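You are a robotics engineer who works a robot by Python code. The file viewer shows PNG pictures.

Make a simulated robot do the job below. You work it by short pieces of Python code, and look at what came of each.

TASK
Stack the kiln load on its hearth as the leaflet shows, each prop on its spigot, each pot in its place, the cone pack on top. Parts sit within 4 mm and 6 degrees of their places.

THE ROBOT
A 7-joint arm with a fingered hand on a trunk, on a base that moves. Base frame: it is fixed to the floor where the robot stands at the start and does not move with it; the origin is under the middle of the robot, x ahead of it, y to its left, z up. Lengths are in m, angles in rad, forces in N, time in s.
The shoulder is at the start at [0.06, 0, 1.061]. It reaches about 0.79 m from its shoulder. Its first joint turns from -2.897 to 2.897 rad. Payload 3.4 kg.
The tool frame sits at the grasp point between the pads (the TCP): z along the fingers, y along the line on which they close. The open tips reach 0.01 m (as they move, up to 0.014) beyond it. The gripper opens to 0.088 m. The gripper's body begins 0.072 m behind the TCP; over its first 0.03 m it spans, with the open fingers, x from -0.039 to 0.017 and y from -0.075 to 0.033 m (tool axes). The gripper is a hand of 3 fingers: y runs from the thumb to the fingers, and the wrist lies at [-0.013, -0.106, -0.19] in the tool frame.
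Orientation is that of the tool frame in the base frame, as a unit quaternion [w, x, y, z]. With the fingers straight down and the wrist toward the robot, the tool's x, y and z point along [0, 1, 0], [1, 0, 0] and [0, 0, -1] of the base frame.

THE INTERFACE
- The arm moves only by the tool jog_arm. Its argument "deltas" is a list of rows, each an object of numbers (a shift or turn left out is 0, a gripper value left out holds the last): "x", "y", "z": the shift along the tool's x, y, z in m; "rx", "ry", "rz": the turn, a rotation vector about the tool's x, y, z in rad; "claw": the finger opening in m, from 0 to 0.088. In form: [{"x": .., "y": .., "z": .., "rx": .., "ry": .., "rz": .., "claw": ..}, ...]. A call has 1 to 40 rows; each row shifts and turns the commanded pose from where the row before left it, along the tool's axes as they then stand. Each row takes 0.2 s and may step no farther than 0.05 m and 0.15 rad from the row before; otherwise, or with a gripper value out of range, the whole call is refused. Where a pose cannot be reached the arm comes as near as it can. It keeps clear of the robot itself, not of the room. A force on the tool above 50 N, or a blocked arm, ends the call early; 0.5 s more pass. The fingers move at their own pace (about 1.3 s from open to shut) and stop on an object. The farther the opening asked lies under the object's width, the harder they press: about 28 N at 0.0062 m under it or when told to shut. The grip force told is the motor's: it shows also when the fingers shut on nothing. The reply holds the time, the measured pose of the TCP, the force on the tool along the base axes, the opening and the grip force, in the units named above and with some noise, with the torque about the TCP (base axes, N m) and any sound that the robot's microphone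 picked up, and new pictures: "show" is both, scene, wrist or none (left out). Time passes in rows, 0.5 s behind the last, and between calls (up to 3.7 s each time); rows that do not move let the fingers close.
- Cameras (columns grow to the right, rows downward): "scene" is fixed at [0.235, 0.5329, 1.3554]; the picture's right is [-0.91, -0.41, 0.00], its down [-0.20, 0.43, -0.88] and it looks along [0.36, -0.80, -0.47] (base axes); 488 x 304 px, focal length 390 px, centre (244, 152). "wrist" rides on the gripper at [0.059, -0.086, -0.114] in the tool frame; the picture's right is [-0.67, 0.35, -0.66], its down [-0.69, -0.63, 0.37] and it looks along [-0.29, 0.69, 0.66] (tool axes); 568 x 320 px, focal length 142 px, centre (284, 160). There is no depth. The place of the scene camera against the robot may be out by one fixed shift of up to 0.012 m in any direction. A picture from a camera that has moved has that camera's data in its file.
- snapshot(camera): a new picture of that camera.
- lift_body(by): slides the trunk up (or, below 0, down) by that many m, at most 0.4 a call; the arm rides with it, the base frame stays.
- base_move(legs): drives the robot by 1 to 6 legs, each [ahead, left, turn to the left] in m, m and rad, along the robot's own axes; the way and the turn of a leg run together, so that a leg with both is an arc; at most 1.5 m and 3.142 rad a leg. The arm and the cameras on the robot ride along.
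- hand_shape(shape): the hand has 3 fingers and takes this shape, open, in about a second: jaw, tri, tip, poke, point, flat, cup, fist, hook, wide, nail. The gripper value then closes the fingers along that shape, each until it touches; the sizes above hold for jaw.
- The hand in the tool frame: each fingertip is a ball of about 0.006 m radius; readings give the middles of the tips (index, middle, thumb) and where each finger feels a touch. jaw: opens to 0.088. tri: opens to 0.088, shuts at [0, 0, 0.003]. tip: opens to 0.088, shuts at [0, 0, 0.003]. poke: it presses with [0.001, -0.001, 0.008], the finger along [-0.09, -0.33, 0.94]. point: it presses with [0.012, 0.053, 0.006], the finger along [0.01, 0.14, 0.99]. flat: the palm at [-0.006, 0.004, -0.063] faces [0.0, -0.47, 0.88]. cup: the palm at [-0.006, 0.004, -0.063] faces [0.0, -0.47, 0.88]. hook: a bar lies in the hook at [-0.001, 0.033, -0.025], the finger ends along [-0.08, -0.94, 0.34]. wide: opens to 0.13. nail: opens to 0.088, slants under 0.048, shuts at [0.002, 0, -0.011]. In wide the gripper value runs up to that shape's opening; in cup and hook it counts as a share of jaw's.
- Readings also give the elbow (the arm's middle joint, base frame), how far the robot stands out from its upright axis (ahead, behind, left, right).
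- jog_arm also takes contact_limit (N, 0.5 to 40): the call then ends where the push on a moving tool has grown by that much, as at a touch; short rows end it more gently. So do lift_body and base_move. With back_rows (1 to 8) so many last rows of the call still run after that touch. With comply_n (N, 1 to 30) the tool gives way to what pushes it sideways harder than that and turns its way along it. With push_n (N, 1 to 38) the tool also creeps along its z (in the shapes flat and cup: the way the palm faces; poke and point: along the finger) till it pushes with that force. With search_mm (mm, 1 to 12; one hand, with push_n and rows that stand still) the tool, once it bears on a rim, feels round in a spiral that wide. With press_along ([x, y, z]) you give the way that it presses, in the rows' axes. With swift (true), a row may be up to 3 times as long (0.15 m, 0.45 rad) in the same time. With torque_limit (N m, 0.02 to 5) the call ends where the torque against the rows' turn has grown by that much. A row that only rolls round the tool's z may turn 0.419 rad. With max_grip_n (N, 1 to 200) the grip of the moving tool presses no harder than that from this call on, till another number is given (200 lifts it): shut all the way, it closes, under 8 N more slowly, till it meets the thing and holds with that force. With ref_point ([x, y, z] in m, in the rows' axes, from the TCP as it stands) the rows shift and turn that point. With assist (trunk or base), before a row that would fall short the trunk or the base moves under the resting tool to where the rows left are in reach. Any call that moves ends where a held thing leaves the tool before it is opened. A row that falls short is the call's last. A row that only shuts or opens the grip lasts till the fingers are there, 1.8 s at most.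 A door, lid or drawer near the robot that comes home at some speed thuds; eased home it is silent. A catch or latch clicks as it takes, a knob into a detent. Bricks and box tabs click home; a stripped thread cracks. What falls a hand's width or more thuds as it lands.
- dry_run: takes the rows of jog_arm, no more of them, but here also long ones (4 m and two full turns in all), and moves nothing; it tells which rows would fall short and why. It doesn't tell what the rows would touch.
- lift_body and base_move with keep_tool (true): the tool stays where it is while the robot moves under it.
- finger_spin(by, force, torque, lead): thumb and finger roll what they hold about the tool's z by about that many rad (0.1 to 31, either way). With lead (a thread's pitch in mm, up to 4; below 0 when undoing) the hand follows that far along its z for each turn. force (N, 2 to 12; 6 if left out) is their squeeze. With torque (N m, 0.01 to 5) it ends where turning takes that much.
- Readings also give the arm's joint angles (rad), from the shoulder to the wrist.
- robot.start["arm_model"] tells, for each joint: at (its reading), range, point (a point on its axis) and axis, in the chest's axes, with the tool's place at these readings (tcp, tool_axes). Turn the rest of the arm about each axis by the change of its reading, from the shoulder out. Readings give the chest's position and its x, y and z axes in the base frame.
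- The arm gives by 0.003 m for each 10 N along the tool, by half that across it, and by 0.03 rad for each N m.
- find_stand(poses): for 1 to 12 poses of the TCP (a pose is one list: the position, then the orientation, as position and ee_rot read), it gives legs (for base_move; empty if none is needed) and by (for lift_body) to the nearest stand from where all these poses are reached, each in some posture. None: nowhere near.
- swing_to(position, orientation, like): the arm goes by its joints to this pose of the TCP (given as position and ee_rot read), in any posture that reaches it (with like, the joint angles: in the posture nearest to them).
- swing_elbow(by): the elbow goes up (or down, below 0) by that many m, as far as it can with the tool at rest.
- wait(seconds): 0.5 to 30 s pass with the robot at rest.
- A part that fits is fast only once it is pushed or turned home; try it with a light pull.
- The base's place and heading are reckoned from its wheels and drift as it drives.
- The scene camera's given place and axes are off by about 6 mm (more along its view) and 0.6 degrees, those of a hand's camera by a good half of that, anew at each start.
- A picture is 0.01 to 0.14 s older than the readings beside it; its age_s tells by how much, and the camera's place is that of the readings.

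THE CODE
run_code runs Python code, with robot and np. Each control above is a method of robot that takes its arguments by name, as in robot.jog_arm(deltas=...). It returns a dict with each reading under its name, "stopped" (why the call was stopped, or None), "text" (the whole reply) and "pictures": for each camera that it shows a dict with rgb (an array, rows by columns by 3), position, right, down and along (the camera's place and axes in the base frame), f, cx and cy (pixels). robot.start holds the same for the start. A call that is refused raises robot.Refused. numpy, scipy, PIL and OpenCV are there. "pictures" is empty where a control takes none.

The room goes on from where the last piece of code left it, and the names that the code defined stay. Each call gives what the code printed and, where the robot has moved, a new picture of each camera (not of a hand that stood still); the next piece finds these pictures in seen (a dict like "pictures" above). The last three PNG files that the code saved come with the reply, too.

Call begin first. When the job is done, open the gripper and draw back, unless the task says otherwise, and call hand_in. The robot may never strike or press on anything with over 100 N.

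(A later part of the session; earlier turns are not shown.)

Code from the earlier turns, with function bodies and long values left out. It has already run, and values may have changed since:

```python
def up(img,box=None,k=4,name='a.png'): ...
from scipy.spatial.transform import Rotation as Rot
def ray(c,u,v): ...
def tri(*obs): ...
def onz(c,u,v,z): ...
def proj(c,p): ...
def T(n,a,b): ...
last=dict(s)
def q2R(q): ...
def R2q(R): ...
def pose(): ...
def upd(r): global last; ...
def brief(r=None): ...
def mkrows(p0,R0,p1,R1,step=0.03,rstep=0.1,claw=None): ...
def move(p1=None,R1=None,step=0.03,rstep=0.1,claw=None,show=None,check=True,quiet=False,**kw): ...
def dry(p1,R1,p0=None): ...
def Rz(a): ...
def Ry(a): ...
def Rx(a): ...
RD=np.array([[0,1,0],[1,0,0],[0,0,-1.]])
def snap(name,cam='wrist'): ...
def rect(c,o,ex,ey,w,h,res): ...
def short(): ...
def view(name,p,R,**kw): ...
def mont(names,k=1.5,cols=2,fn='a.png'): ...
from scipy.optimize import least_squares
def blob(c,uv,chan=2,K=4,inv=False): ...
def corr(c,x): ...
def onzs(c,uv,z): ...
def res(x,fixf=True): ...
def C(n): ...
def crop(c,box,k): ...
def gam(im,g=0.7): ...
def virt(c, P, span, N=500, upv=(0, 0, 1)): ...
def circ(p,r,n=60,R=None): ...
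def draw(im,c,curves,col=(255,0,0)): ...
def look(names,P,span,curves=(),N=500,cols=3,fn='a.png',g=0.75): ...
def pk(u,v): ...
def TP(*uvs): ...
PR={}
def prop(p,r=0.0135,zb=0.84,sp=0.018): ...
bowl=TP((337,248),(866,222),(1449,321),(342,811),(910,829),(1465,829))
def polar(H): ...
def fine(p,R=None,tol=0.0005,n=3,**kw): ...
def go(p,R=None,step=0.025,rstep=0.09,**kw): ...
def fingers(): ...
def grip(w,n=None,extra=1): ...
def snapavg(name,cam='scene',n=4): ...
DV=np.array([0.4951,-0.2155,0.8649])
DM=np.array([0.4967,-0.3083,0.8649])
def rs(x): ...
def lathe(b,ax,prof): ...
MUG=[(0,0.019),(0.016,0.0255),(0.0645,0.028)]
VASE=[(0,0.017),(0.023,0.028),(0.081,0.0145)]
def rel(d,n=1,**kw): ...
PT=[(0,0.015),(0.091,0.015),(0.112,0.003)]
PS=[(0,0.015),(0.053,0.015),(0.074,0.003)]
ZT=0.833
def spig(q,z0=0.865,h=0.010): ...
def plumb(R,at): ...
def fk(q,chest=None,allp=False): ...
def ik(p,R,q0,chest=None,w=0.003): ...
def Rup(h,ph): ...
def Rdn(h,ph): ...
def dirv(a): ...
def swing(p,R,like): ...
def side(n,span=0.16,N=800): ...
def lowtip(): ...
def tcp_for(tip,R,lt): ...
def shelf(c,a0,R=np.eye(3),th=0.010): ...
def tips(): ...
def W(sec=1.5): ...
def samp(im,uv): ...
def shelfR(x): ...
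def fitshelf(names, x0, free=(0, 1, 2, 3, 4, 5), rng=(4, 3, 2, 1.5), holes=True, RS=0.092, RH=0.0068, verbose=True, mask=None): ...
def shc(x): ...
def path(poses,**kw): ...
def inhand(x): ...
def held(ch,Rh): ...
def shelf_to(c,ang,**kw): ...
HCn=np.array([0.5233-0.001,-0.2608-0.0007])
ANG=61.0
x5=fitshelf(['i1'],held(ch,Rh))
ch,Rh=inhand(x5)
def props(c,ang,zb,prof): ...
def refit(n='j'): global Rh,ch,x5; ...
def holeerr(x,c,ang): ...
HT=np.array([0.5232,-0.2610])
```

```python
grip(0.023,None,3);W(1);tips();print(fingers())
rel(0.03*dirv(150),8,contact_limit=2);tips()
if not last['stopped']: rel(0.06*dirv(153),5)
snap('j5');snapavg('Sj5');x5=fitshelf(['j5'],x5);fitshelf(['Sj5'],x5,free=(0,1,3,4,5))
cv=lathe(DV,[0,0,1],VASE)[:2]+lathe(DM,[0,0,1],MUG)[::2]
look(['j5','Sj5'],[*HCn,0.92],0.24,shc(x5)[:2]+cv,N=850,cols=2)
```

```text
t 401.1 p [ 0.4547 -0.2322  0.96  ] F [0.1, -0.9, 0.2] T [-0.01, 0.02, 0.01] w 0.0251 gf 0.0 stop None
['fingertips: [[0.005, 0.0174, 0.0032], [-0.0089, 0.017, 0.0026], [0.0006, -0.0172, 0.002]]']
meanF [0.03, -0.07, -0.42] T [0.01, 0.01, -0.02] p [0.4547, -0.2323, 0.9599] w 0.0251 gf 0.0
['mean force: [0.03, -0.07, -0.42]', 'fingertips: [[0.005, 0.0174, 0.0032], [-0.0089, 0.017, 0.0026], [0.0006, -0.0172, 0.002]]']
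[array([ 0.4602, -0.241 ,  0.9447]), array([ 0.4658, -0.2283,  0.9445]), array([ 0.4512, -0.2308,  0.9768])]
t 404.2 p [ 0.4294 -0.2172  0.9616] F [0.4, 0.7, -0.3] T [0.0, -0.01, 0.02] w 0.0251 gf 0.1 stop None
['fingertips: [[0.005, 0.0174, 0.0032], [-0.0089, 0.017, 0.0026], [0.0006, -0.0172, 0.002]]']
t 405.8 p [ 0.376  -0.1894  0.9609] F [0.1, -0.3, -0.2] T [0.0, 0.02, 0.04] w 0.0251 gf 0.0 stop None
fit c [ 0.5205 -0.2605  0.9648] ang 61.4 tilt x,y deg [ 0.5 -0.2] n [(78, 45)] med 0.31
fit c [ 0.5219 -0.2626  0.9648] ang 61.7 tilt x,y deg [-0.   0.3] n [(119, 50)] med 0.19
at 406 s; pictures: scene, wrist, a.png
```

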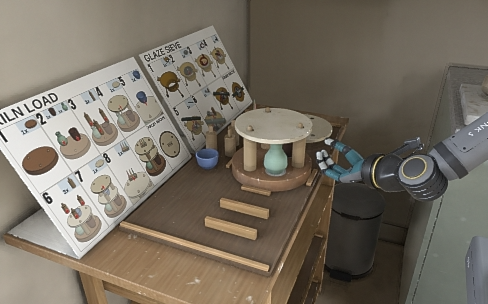

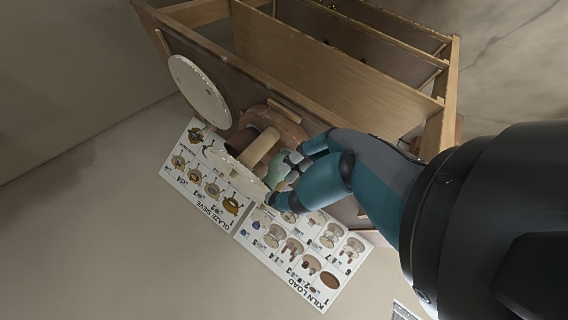

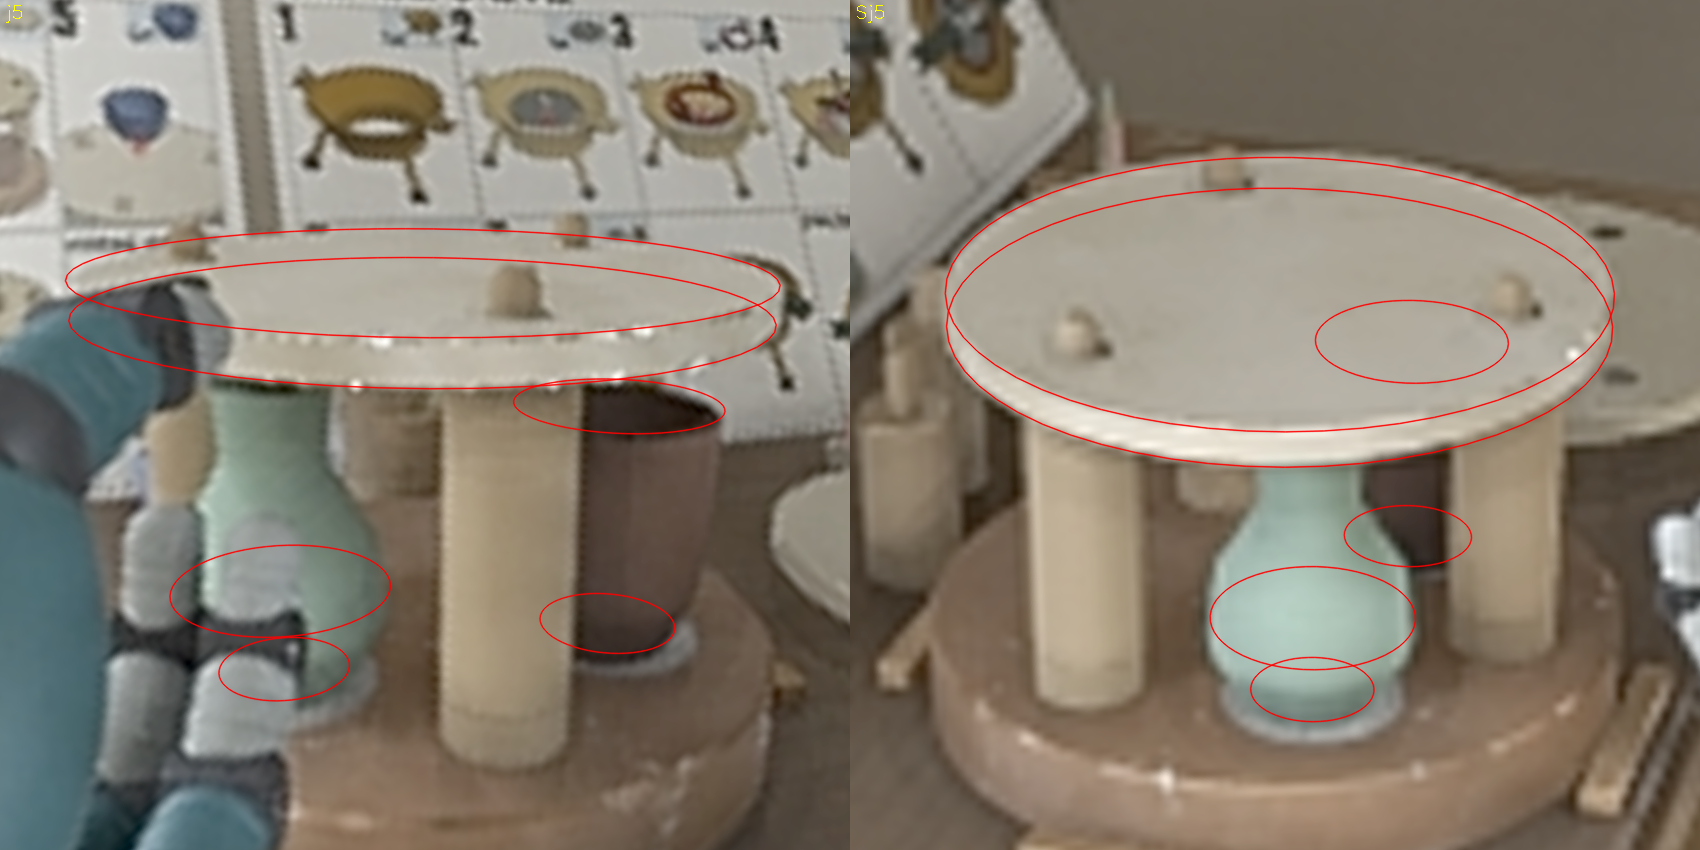

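```python
move([0.33,-0.15,1.0],Rup(-20,5));move([0.33,-0.15,1.16],Rup(-20,-10));print(last['joint angles'])
p=np.array([0.33,-0.18,1.16]);q,e=ik(p,RD,np.array([0,0,0,1.3,0,1.3,0]));print(q,e)
swing(p,RD,q)
r=upd(robot.base_move(legs=[[0.22,-0.04,0]]));print(r['text'])
upd(robot.lift_body(by=0.08,keep_tool=True));brief();print(last['chest position'])
view('k1',[0.60,-0.30,1.07],RD,claw=0.07)
view('k2',[0.72,-0.28,1.04],Rz(-30)@RD)
view('k3',[0.70,-0.33,1.04],Rz(30)@RD)
view('k4',[0.55,-0.33,1.07],Rz(-30)@RD)
cv=sum([lathe([*PR[k][:2],ZT],[0,0,1],PS) for k in ('s1','s2','s3')],[])+[circ(bowl-[0,0,0.001],0.029)]
look(['k2','k3'],[0.68,-0.28,0.87],0.22,cv,N=750,cols=2)
look(['k1','k4'],[*HCn,0.965],0.22,sum([spig(np.r_[HT,0]+0.068*dirv(61+120*k),0.9645,0.011) for k in range(3)],[])+[circ([*HT,0.9645],0.092)],N=750,cols=2,fn='b.png')
```

```text
t 407.0 p [ 0.3291 -0.1474  1.0003] F [-1.3, -0.6, 0.4] T [-0.03, 0.0, 0.03] w 0.0251 gf 0.1 stop None
t 408.8 p [ 0.3312 -0.1525  1.1607] F [0.5, 0.0, -0.7] T [0.0, 0.03, 0.01] w 0.0251 gf 0.0 stop None
[-0.97, -0.232, -0.417, 1.51, -0.663, 1.346, -2.279]
[-0.0031 -0.0222  0.0035  1.1338 -0.0039  1.3833  0.0062] 1.7861736947600868e-05
t 411.6 p [ 0.3298 -0.1804  1.1598] F [0.1, 0.0, -0.1] T [-0.02, 0.0, -0.01] w 0.0251 gf 0.0 stop None
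[-0.377, -0.019, -0.351, 1.131, -0.017, 1.382, 0.014] elbow [-0.0423, -0.1974, 1.1826] []
t: 413.5
position: [0.5483, -0.2214, 1.1607]
ee_rot: [-0.001, 0.707, 0.707, 0.001]
wrist_force: [-0.1, 0.1, -0.3]
wrist_torque: [0.01, 0.07, -0.01]
gripper_width: 0.0251
grasp_force: 0.0
shape: jaw
fingertips: [[0.005, 0.0174, 0.0032], [-0.0089, 0.017, 0.0026], [0.0006, -0.0172, 0.002]]
joint angles: [-0.375, -0.016, -0.353, 1.127, -0.012, 1.386, 0.012]
elbow: [0.1796, -0.2389, 1.1824]
trunk travel left (down, up): [-0.394, 0.196]
robot x, y, heading: [0.091, -0.238, -0.008]
stands out: [0.508, 0.27, 0.262, 0.262]
chest position: [0.0887, -0.2369, 0.9209]
chest axes: [[1.0, -0.0054, 0.0003], [0.0054, 1.0, -0.0005], [-0.0003, 0.0005, 1.0]]
t 415.3 p [ 0.5473 -0.2221  1.1593] F [-0.4, 0.2, 0.4] T [0.01, 0.04, -0.03] w 0.0251 gf 0.0 stop None
[0.0896, -0.2375, 1.0]
k1 [ 0.6007 -0.3018  1.0709] [-0.279, 0.037, -0.503, 1.639, 0.206, 0.848, -0.311] []
k2 [ 0.7196 -0.2792  1.0397] [-0.347, 0.59, -0.572, 1.07, 0.033, 0.969, 0.456] []
k3 [ 0.7007 -0.3291  1.0394] [0.281, 0.628, -0.068, 0.93, 0.562, 1.18, -0.969] []
k4 [ 0.549  -0.3294  1.0701] [0.005, -0.157, -0.136, 1.845, -0.316, 0.86, 0.503] []
at 426 s; pictures: scene, wrist, a.png, b.png
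```

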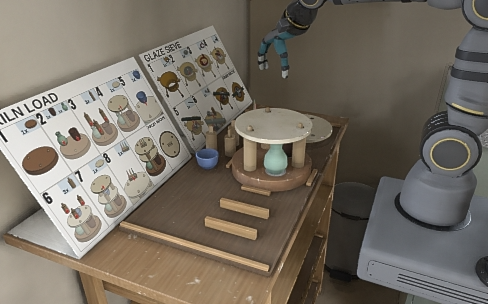

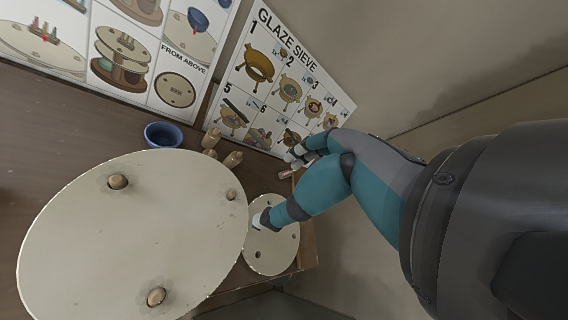

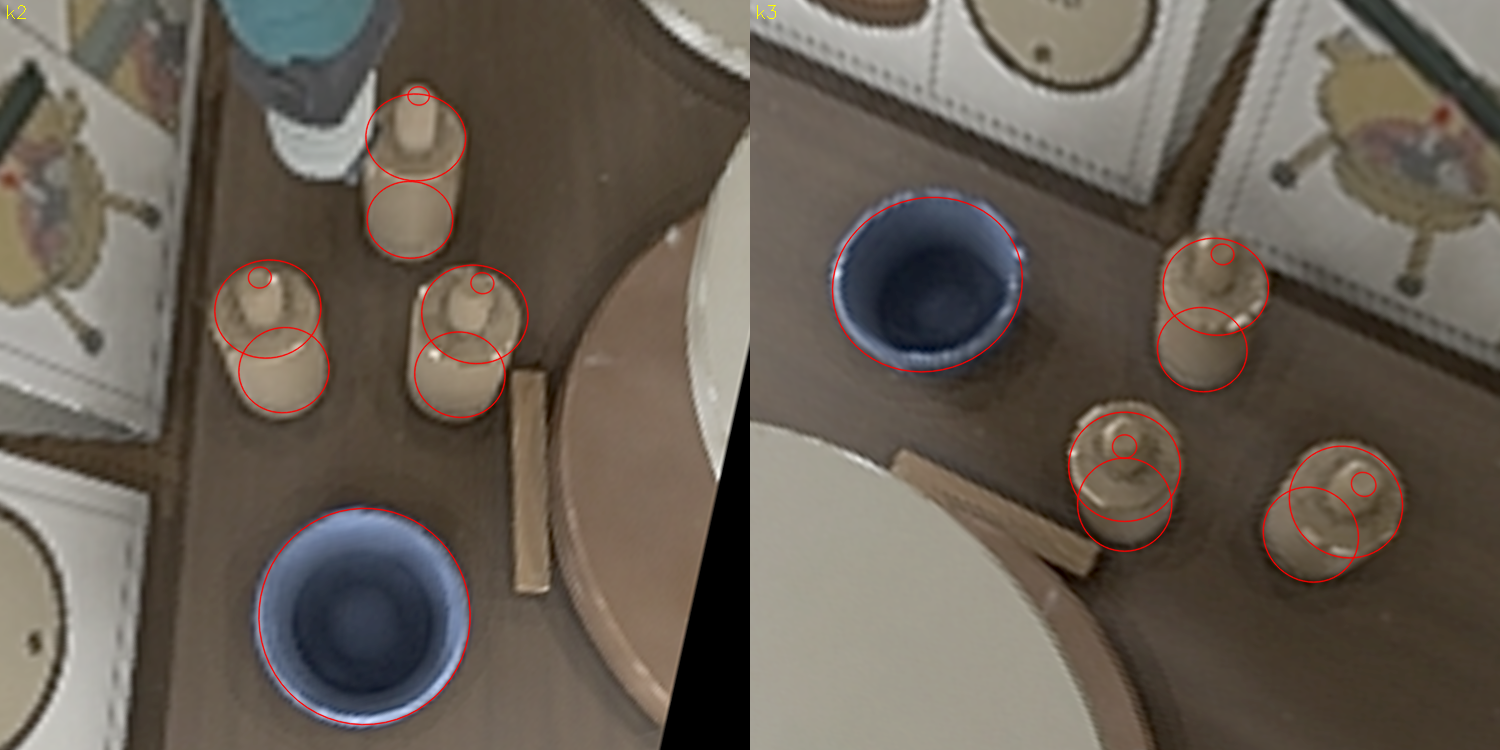

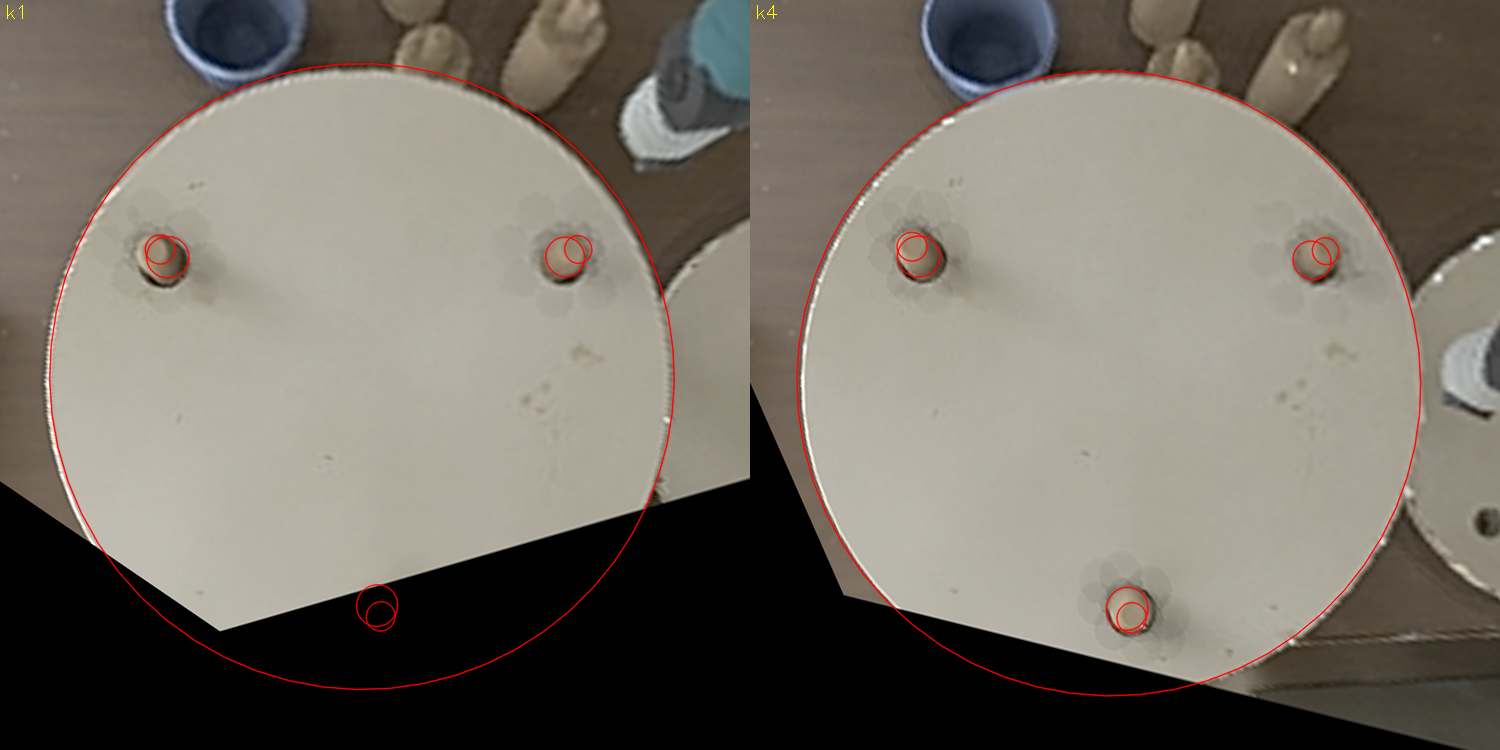

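```python
def handsph(w=0.05):
    S=[]
    def cap(a,b,r1,r2,n=6):
        for f in np.linspace(0,1,n): S.append((*(np.array(a)*(1-f)+np.array(b)*f),r1*(1-f)+r2*f))
    h=w/2+0.006;d=h-0.0095
    cap((0,-h,0.003),(0,-0.020-0.8*d,-0.0135),0.007,0.009);cap((0,-0.020-0.8*d,-0.0135),(0,-0.030-0.5*d,-0.042),0.009,0.011);cap((0,-0.030-0.5*d,-0.042),(0,-0.028,-0.075),0.012,0.015)
    cap((0.005,h,0.003),(0.009,0.026+0.6*d,-0.029),0.007,0.009);cap((0.009,0.026+0.6*d,-0.029),(0.010,0.022,-0.065),0.009,0.01)
    cap((-0.009,h,0.003),(-0.011,0.022+0.85*d,-0.004),0.007,0.008,3);cap((-0.011,0.022+0.85*d,-0.004),(-0.014,0.034+0.6*d,-0.025),0.008,0.009);cap((-0.014,0.034+0.6*d,-0.025),(-0.014,0.026,-0.068),0.009,0.01)
    for xx in (-0.022,0.004): cap((xx,0.02,-0.07),(xx,-0.035,-0.095),0.013,0.017)
    cap((-0.013,-0.055,-0.12),(-0.013,-0.106,-0.19),0.038,0.045)
    S.append((0.059,-0.086,-0.114,0.028));S.append((0.05,-0.10,-0.14,0.028));S.append((-0.013,-0.106,-0.19,0.065))
    return np.array(S)
def cyl_d(P,c,r,z0,z1):
    dr=np.linalg.norm(P[:,:2]-np.array(c[:2]),axis=1)-r;dz=np.maximum(z0-P[:,2],P[:,2]-z1)
    return np.where((dr>0)&(dz>0),np.hypot(dr,dz),np.maximum(dr,dz))
def clear(p,R,w,obst):
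    S=handsph(w);P=p+S[:,:3]@R.T;out={}
    for n,L in obst.items(): out[n]=round(float(min((cyl_d(P,*o)-S[:,3]).min() for o in L)),3)
    out['leaflet']=round(float((((0.740+0.6*(P[:,2]-0.825))-P[:,0])*0.857-S[:,3]).min()),3)
    return out
PR['s1']=np.array([0.654,-0.2942,0.887]);PR['s2']=np.array([0.6715,-0.3505,0.887]);PR['s3']=np.array([0.7115,-0.2928,0.887]);bowl=np.array([0.6805,-0.2118,0.8665])
SPs=[np.r_[HT,0]+0.068*dirv(61+120*k) for k in range(3)]
OB={'stack':[(HT,0.092,0.9545,0.9645),(HT,0.1,0.83,0.865)]+[(q,0.006,0.95,0.976) for q in SPs]+[(q,0.015,0.86,0.955) for q in SPs]}
for k in ('s1','s2','s3'): OB[k]=[(PR[k],0.015,0.83,0.887),(PR[k],0.0055,0.83,0.908)]
for yaw in (-50,-65,-80,-95):
    R=Rz(yaw)@RD;p=np.array([*bowl[:2],0.861]);print('bowl',yaw,clear(p,R,0.074,OB),ik(p,R,np.array([-.5,.6,0,1.2,-.8,1,1]))[1].round(3),ik(p+[0,0,0.17],R,np.array([-.5,.6,0,1.2,-.8,1,1]))[1].round(3))
for k in ('s1','s2','s3'):
    for yaw in (-90,-60,-30,30,45,60,75,90):
        R=Rz(yaw)@RD;p=np.array([*PR[k][:2],0.876]);print(k,yaw,clear(p,R,0.044,{a:b for a,b in OB.items() if a!=k}),ik(p+[0,0,0.17],R,np.array([-.5,.6,0,1.2,-.8,1,1])*[-np.sign(yaw),1,1,1,-np.sign(yaw),1,-np.sign(yaw)])[1].round(3))
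```

```text
bowl -50 {'stack': 0.012, 's1': 0.036, 's2': 0.07, 's3': 0.007, 'leaflet': 0.034} 0.0 0.0
bowl -65 {'stack': 0.026, 's1': 0.022, 's2': 0.062, 's3': 0.009, 'leaflet': 0.042} 0.0 0.0
bowl -80 {'stack': 0.038, 's1': 0.011, 's2': 0.059, 's3': 0.016, 'leaflet': 0.05} 0.0 0.0
bowl -95 {'stack': 0.033, 's1': 0.007, 's2': 0.063, 's3': 0.019, 'leaflet': 0.043} 0.0 0.01
s1 -90 {'stack': 0.001, 's2': 0.003, 's3': 0.038, 'leaflet': 0.08} 0.0
s1 -60 {'stack': -0.01, 's2': -0.006, 's3': 0.021, 'leaflet': 0.076} 0.0
s1 -30 {'stack': -0.009, 's2': 0.005, 's3': 0.005, 'leaflet': 0.068} 0.0
s1 30 {'stack': -0.003, 's2': 0.037, 's3': -0.005, 'leaflet': 0.061} 0.0
s1 45 {'stack': -0.014, 's2': 0.029, 's3': 0.004, 'leaflet': 0.064} 0.0
s1 60 {'stack': -0.008, 's2': 0.02, 's3': 0.015, 'leaflet': 0.07} 0.0
s1 75 {'stack': 0.005, 's2': 0.011, 's3': 0.026, 'leaflet': 0.077} 0.0
s1 90 {'stack': 0.02, 's2': 0.004, 's3': 0.033, 'leaflet': 0.084} 0.014
s2 -90 {'stack': 0.019, 's1': 0.004, 's3': 0.022, 'leaflet': 0.065} 0.0
s2 -60 {'stack': 0.004, 's1': 0.002, 's3': 0.04, 'leaflet': 0.061} 0.0
s2 -30 {'stack': -0.0, 's1': 0.017, 's3': 0.045, 'leaflet': 0.053} 0.0
s2 30 {'stack': -0.004, 's1': 0.031, 's3': 0.015, 'leaflet': 0.046} 0.0
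s2 45 {'stack': 0.008, 's1': 0.022, 's3': 0.013, 'leaflet': 0.049} 0.0
s2 60 {'stack': 0.031, 's1': 0.014, 's3': 0.006, 'leaflet': 0.055} 0.001
s2 75 {'stack': 0.056, 's1': 0.007, 's3': 0.004, 'leaflet': 0.062} 0.021
s2 90 {'stack': 0.049, 's1': 0.003, 's3': 0.009, 'leaflet': 0.069} 0.042
s3 -90 {'stack': 0.052, 's1': 0.033, 's2': 0.009, 'leaflet': 0.031} 0.021
s3 -60 {'stack': 0.028, 's1': 0.027, 's2': 0.029, 'leaflet': 0.026} 0.0
s3 -30 {'stack': 0.015, 's1': 0.009, 's2': 0.048, 'leaflet': 0.019} 0.0
s3 30 {'stack': -0.003, 's1': 0.008, 's2': 0.018, 'leaflet': 0.012} 0.0
s3 45 {'stack': -0.001, 's1': 0.016, 's2': 0.013, 'leaflet': 0.015} 0.0
s3 60 {'stack': 0.011, 's1': 0.025, 's2': 0.012, 'leaflet': 0.02} 0.014
s3 75 {'stack': 0.033, 's1': 0.034, 's2': 0.015, 'leaflet': 0.027} 0.035
s3 90 {'stack': 0.059, 's1': 0.038, 's2': 0.022, 'leaflet': 0.034} 0.056
at 426 s; pictures: none, as the robot has not moved
```

```python
Rb=Rz(-72)@RD
move([0.64,-0.25,1.07],Rz(-50)@RD,claw=0.072)
go([bowl[0],bowl[1],1.01],Rb)
move([bowl[0],bowl[1],0.90],Rb,step=0.012,contact_limit=4);snap('n1');snapavg('Sn1');print(last['joint angles'],last['elbow'])
BOWL=[(0,0.016),(0.034,0.029)]
look(['n1','Sn1'],bowl,0.16,lathe([*bowl[:2],ZT],[0,0,1],BOWL),N=700,cols=2)
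```

```text
t 428.9 p [ 0.64   -0.2504  1.0678] F [0.1, -0.6, -0.6] T [0.01, 0.0, 0.02] w 0.0712 gf 0.2 stop None
t 432.3 p [ 0.6809 -0.212   1.0096] F [-0.3, 0.4, -0.1] T [0.0, -0.02, 0.03] w 0.0712 gf 0.2 stop None
t 437.2 p [ 0.6815 -0.2117  0.8994] F [-0.4, 0.3, -0.1] T [-0.03, 0.02, 0.02] w 0.0712 gf 0.1 stop None
[-0.293, 0.735, -0.068, 1.21, -0.642, 1.218, 1.726] [0.3417, -0.1819, 1.169]
at 437 s; pictures: scene, wrist, a.png
```

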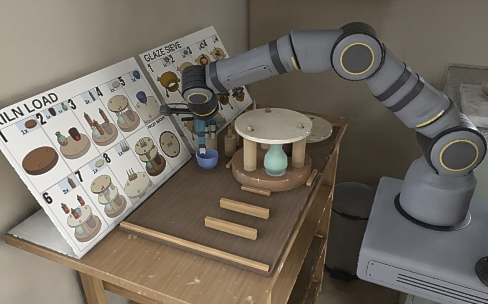

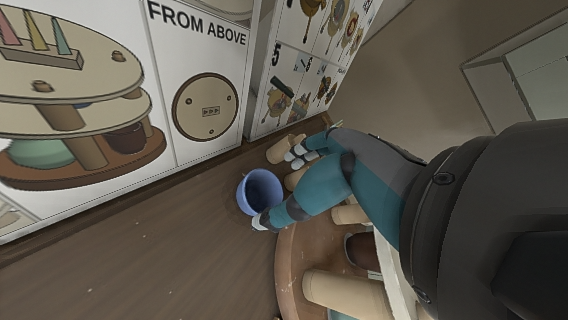

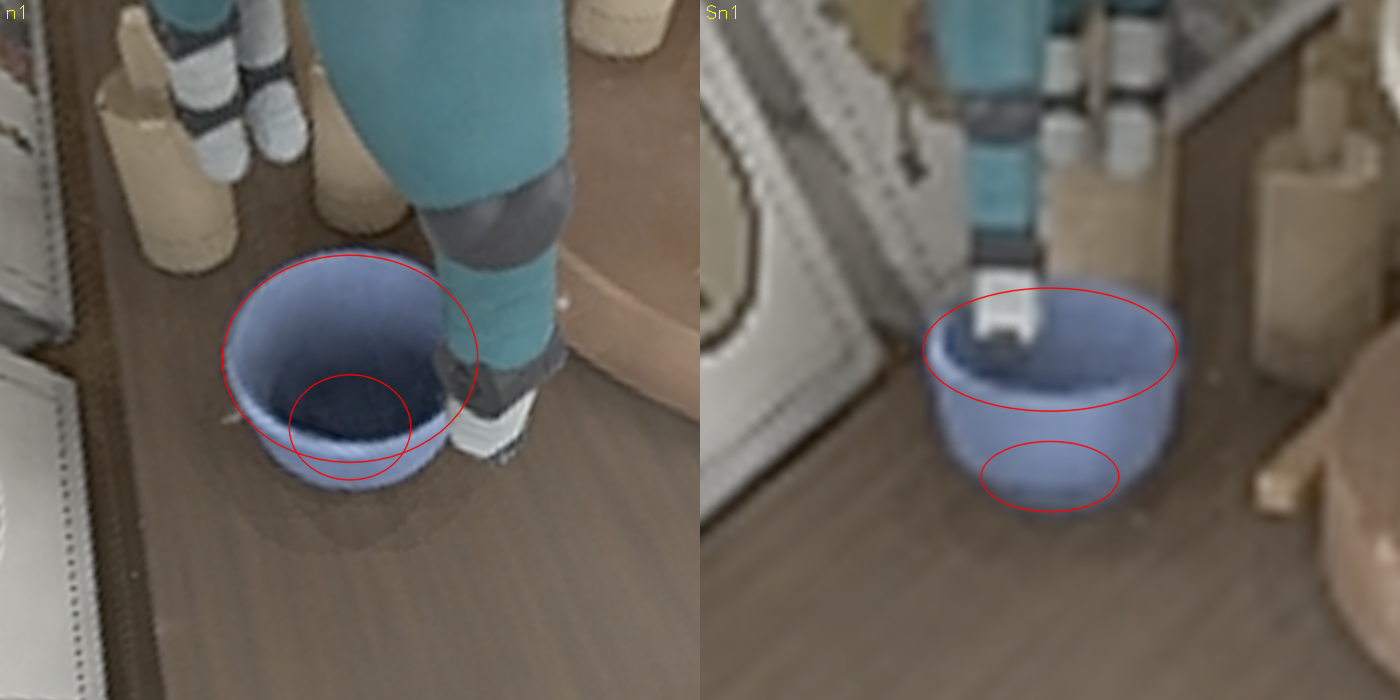

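```python
g=np.array([bowl[0],bowl[1]-0.0005,0.861])+Rb@np.array([0.0005,0,0])
move(g,Rb,step=0.008,contact_limit=4)
grip(0.0,8,4);zg=last['position'][2]
snap('n2')
rel([0,0,0.03],4);tips()
rel([0,0,0.13],9);tips();W(1)
snap('n3');snapavg('Sn3');p,R=pose()
BOWL=[(0,0.016),(0.035,0.029)]
look(['n3','Sn3'],p,0.12,lathe(p-[0,0,zg-ZT],[0,0,1],BOWL),N=700,cols=2)
```

```text
t 440.2 p [ 0.679  -0.2123  0.8619] F [0.3, -0.3, -1.3] T [0.02, 0.02, 0.05] w 0.0712 gf 0.1 stop None
t 442.0 p [ 0.679  -0.212   0.8616] F [0.6, 0.5, 0.2] T [-0.03, 0.0, -0.01] w 0.0466 gf 7.9 stop None
['fingertips: [[0.0052, 0.0292, 0.0038], [-0.009, 0.0278, 0.0029], [-0.0001, -0.0324, 0.0021]]', 'touch: [[0.0047, 0.0251, 0.0028], [-0.0078, 0.0237, 0.0013], [-0.0006, -0.0279, 0.0027]]']
t 443.3 p [ 0.6797 -0.2119  0.8902] F [0.9, 0.2, -0.4] T [0.0, 0.01, -0.02] w 0.0461 gf 8.6 stop None
['fingertips: [[0.0042, 0.0281, 0.0029], [-0.0085, 0.0268, 0.0034], [-0.0001, -0.0324, 0.0021]]', 'touch: [[0.0038, 0.0241, 0.003], [-0.0085, 0.0229, 0.0029], [-0.001, -0.0283, 0.0019]]']
t 445.7 p [ 0.6804 -0.2132  1.0205] F [-0.3, -0.1, 0.1] T [0.01, 0.02, -0.02] w 0.0458 gf 8.0 stop None
['fingertips: [[0.0042, 0.0281, 0.0029], [-0.0094, 0.0267, 0.0028], [0.0009, -0.0321, 0.0015]]', 'touch: [[0.0044, 0.0258, 0.003], [-0.0085, 0.0227, 0.0032], [-0.0008, -0.0282, 0.0018]]']
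meanF [0.0, -0.06, -0.14] T [-0.01, 0.0, 0.01] p [0.6804, -0.2132, 1.0205] w 0.0458 gf 7.7
at 447 s; pictures: scene, wrist, a.png
```

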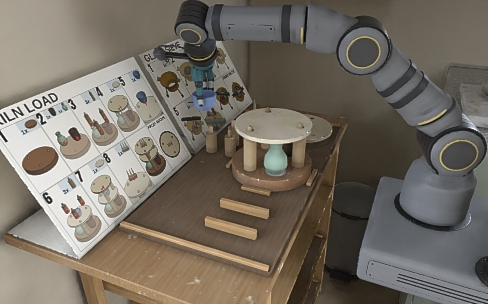

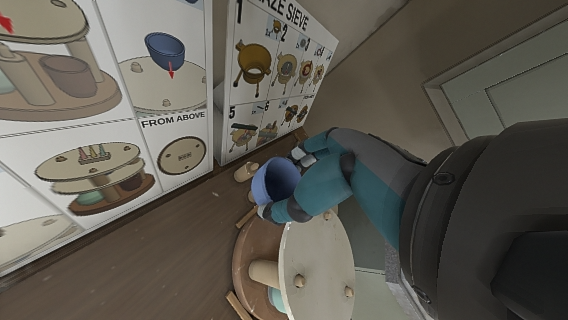

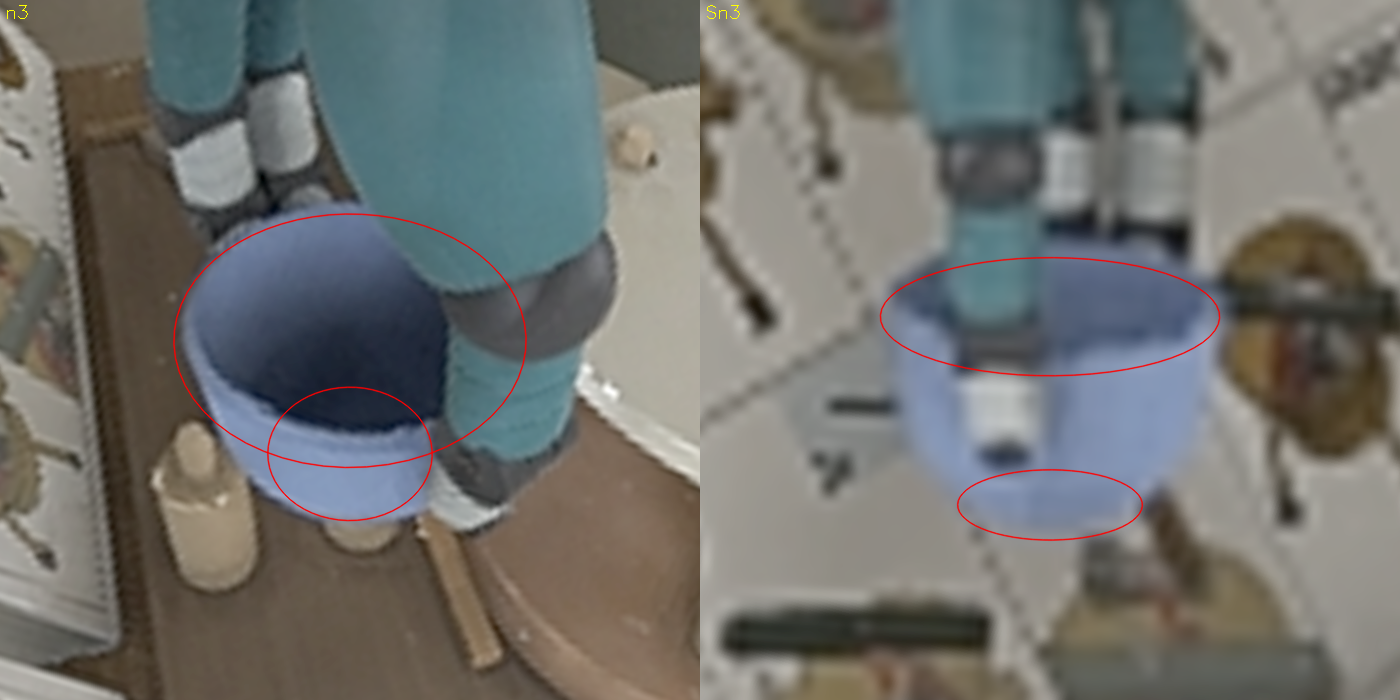

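```python
def fitcirc(pts,c0,r,tilt=True):
    def f(x):
        R=Rot.from_rotvec([x[3],x[4],0]).as_matrix();P=circ(x[:3],r,400,R);o=[]
        for a in pts:
            v,u,w=pk(*a);o.append(np.linalg.norm(proj(v,P)-[u,w],axis=1).min())
        return np.r_[o,x[3:]*(10 if tilt else 1e4)]
    r_=least_squares(f,np.r_[c0,0,0],x_scale=[.001]*3+[.01]*2,diff_step=1e-4);print(r_.x[:3],np.degrees(r_.x[3:]),r_.fun.round(1));return r_.x
p,R=pose()
xb=fitcirc([(183,322),(200,262),(260,216),(330,199),(192,372),(250,420),(340,445),(420,438),(888,296),(1225,298),(1100,237),(1100,358),(930,338)],p+[0,0,0.009],0.029)
Rr=Rot.from_rotvec([xb[3],xb[4],0]).as_matrix();at=R.T@Rr[:,2];bt=R.T@(xb[:3]-0.035*Rr[:,2]-p);print(at,bt)
R1=plumb(Rz(-20)@RD,at)
BC=np.array([0.5228,-0.2610,0.9645]);tgt=BC-R1@bt
move([0.66,-0.22,1.04],Rb,step=0.015)
go([tgt[0],tgt[1],1.035],R1,step=0.015,rstep=0.06)
move(tgt+[0,0,0.006],R1,step=0.008);tips();print(last['joint angles'],last['position']-tgt)
snap('n4');snapavg('Sn4');p,R=pose()
look(['n4','Sn4'],BC+[0,0,0.015],0.2,lathe(p+R@bt,R@at,BOWL)+[circ(BC,0.092)]+sum([spig(q,0.9645,0.011) for q in SPs],[]),N=800,cols=2)
```

```text
[ 0.679  -0.2139  1.0303] [-0.1978 -0.9144] [ 4.5  1.4  1.4  1.7  2.4  1.   1.8  2.7  1.2  3.8  3.3  0.9  1.7 -0.  -0.2]
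[-0.0122 -0.0078 -0.9999] [-0.0011  0.0005  0.0252]
t 447.6 p [ 0.6607 -0.2188  1.0402] F [-0.8, -0.6, -0.1] T [-0.04, 0.04, -0.03] w 0.0458 gf 8.1 stop None
t 453.7 p [ 0.5231 -0.2588  1.0354] F [0.0, 0.5, -1.0] T [0.0, 0.01, 0.0] w 0.0465 gf 8.4 stop None
['touch: [[0.0025, 0.0249, 0.0032], [-0.0093, 0.0235, 0.0034], [-0.0002, -0.0284, 0.0012]]']
t 455.3 p [ 0.524  -0.2596  0.9954] F [0.1, 0.7, -1.1] T [0.0, 0.01, 0.0] w 0.0465 gf 7.9 stop None
['fingertips: [[0.0055, 0.0272, 0.0034], [-0.0086, 0.0258, 0.0033], [0.0006, -0.0329, 0.0029]]', 'touch: [[0.0042, 0.024, 0.0028], [-0.0082, 0.0233, 0.002], [-0.0007, -0.0282, 0.0011]]']
[-0.195, -0.248, -0.157, 2.164, -0.44, 0.667, 0.651] [ 0.001  -0.      0.0057]
at 455 s; pictures: scene, wrist, a.png
```

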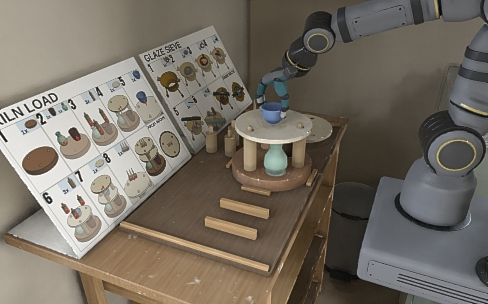

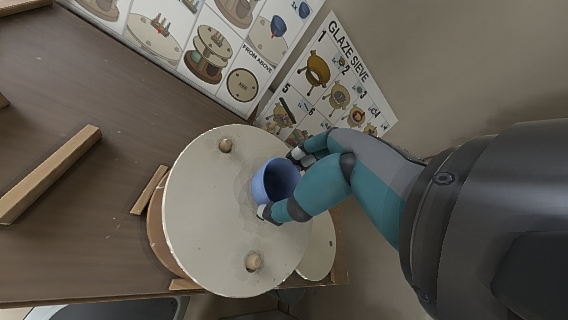

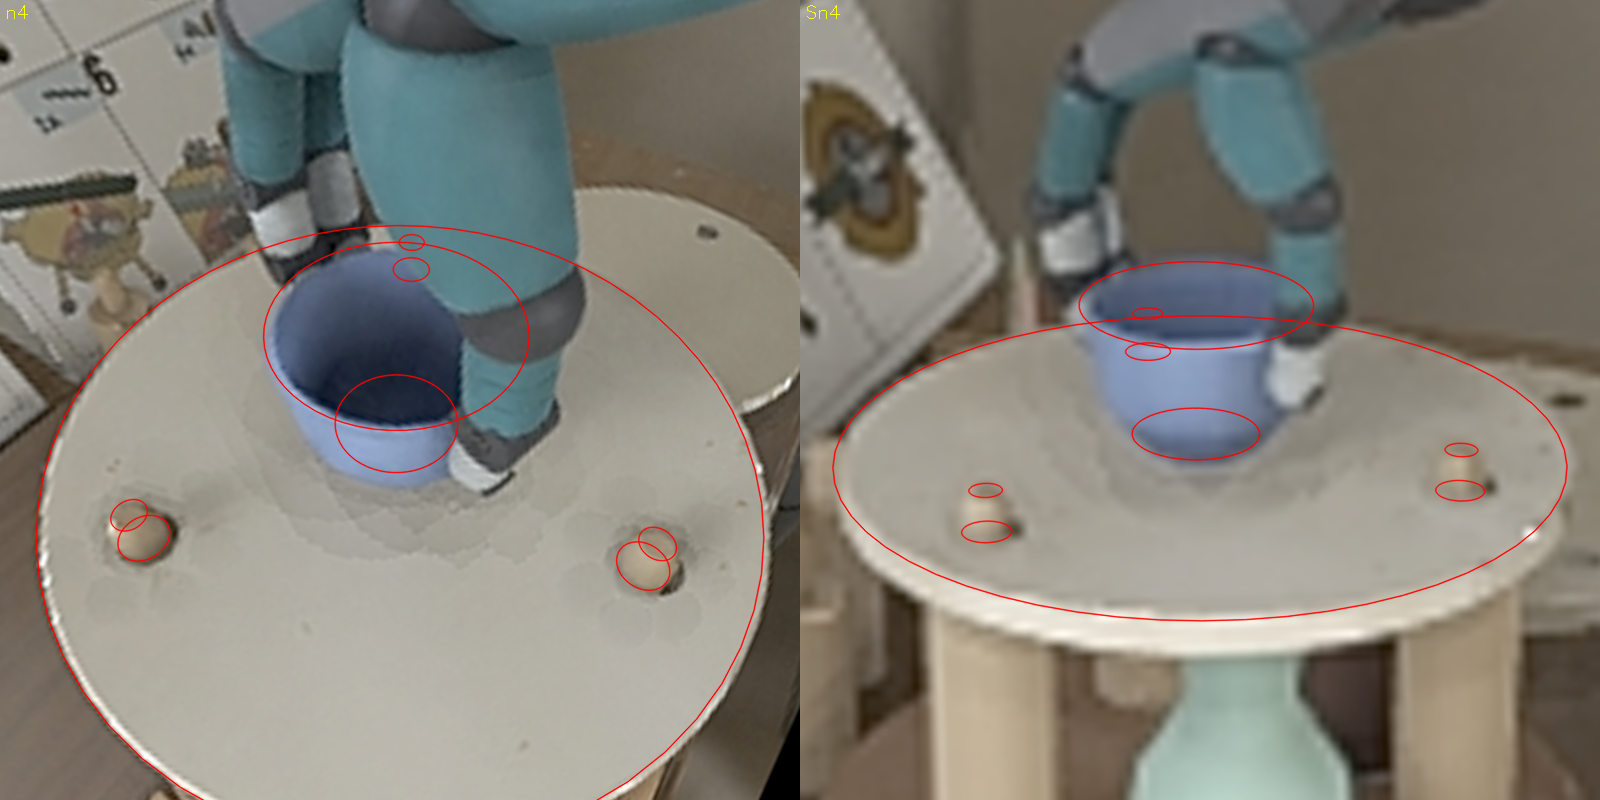

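```python
rel([0,0,-0.011],6,contact_limit=2.5);W(1);tips()
grip(0.06,None,1);grip(0.072,None,1)
rel([0,0,0.07],6)
view('n5',[0.60,-0.31,1.07],RD)
view('n6',[0.56,-0.34,1.07],Rz(-25)@RD)
snapavg('Sn6')
xs=fitshelf(['n5'],[*HT,0.9645,61,0,0],free=(0,1,2),holes=False);xs6=fitshelf(['n6'],[*HT,0.9645,61,0,0],free=(0,1,2),holes=False)
look(['n5','n6','Sn6'],BC+[0,0,0.02],0.2,lathe(BC,[0,0,1],BOWL)+[circ(BC,0.092)]+sum([spig(q,0.9645,0.011) for q in SPs],[]),N=640,cols=3)
```

```text
t 456.8 p [ 0.5241 -0.2596  0.9909] F [-0.1, 0.5, 1.1] T [0.02, -0.05, 0.01] w 0.0463 gf 8.1 stop stopped in row 5: the force on the tool changed by as much as was asked; the commanded pose now lies on the row's line, as far along as the tool got
meanF [-0.07, 0.08, 0.94] T [0.02, -0.02, 0.0] p [0.524, -0.2594, 0.9912] w 0.0457 gf 7.9
['mean force: [-0.07, 0.08, 0.94]', 'fingertips: [[0.0055, 0.0272, 0.0034], [-0.0108, 0.0267, 0.0024], [0.0, -0.0319, 0.0019]]', 'touch: [[0.0038, 0.0238, 0.0028], [-0.0085, 0.0233, 0.0023], [-0.0007, -0.0285, 0.0022]]']
t 459.4 p [ 0.5237 -0.2591  0.991 ] F [0.7, -0.3, -0.1] T [-0.03, -0.01, -0.01] w 0.0588 gf 0.1 stop None
['fingertips: [[0.0055, 0.0347, 0.0029], [-0.0095, 0.036, 0.0035], [0.0005, -0.037, 0.003]]']
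t 460.4 p [ 0.5237 -0.2591  0.991 ] F [0.7, -0.5, -0.7] T [0.0, -0.01, -0.02] w 0.0706 gf 0.0 stop None
['fingertips: [[0.0046, 0.0423, 0.0034], [-0.009, 0.0422, 0.0031], [-0.0001, -0.0432, 0.0018]]']
t 462.2 p [ 0.5243 -0.2598  1.0608] F [0.2, 0.5, -0.3] T [0.02, -0.03, -0.04] w 0.0705 gf 0.1 stop None
n5 [ 0.6017 -0.3104  1.0703] [-0.223, 0.044, -0.475, 1.634, 0.225, 0.852, -0.351] []
n6 [ 0.5571 -0.3419  1.0696] [-0.211, -0.133, -0.393, 1.815, -0.262, 0.827, 0.354] []
fit c [ 0.5215 -0.2631  0.9638] ang 61.0 tilt x,y deg [0. 0.] n [(75, 0)] med 0.2
fit c [ 0.5234 -0.2621  0.964 ] ang 61.0 tilt x,y deg [0. 0.] n [(78, 0)] med 0.19
at 466 s; pictures: scene, wrist, a.png
```

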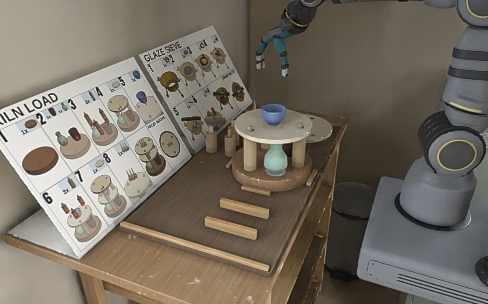

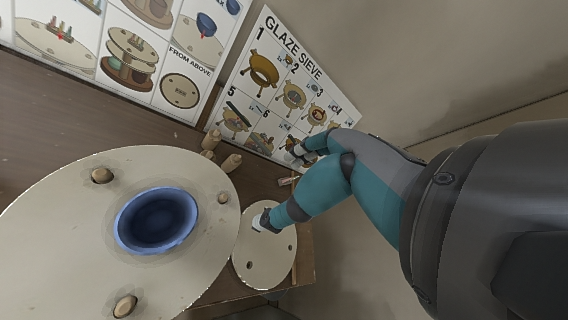

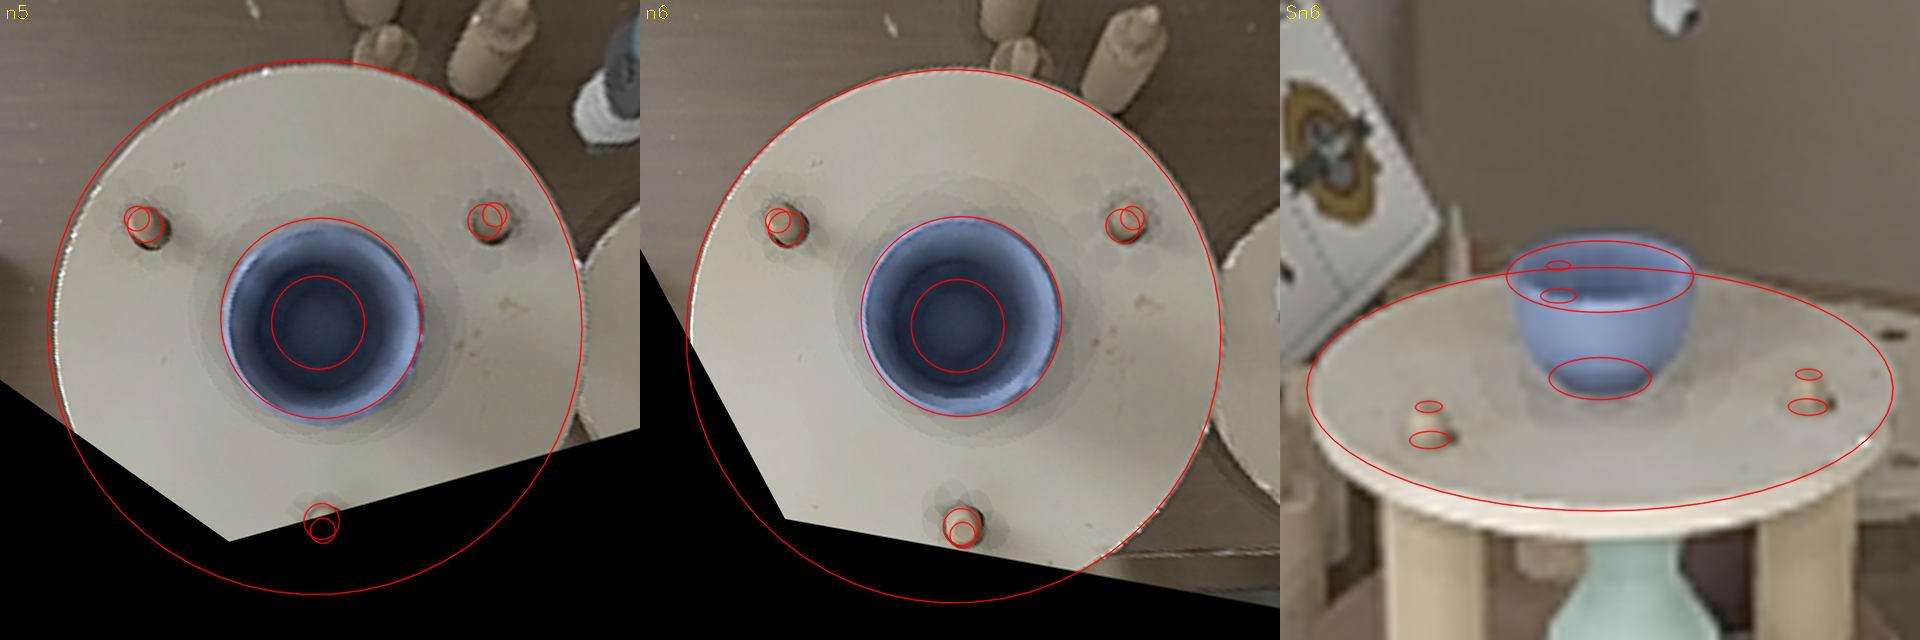

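```python
OB['stack'].append((HT,0.03,0.96,1.002))
t=PR['s3'];Rp=Rz(-60)@RD
print(clear(np.array([*t[:2],0.876]),Rp,0.046,{a:b for a,b in OB.items() if a!='s3'}))
move([0.67,-0.29,1.06],Rz(-50)@RD,claw=0.046)
go([t[0],t[1],1.0],Rp)
move([t[0],t[1],0.92],Rp,step=0.012,contact_limit=4);snap('u1');snapavg('Su1');print(last['joint angles'])
look(['u1','Su1'],[t[0],t[1],0.875],0.13,lathe([t[0],t[1],ZT],[0,0,1],PS),N=600,cols=2)
```

```text
{'stack': 0.028, 's1': 0.027, 's2': 0.029, 'leaflet': 0.026}
t 467.9 p [ 0.6713 -0.2901  1.059 ] F [0.4, 0.0, 0.7] T [-0.05, 0.0, 0.01] w 0.0456 gf 0.1 stop None
t 472.1 p [ 0.7125 -0.2923  1.0006] F [-0.5, 0.2, -0.3] T [-0.01, 0.01, -0.02] w 0.0459 gf 0.0 stop None
t 475.8 p [ 0.7109 -0.2929  0.9213] F [-0.3, 1.1, -0.9] T [-0.01, 0.02, -0.01] w 0.0459 gf 0.0 stop None
[-0.288, 0.728, -0.363, 1.189, -0.396, 0.981, 1.264]
at 476 s; pictures: scene, wrist, a.png
```

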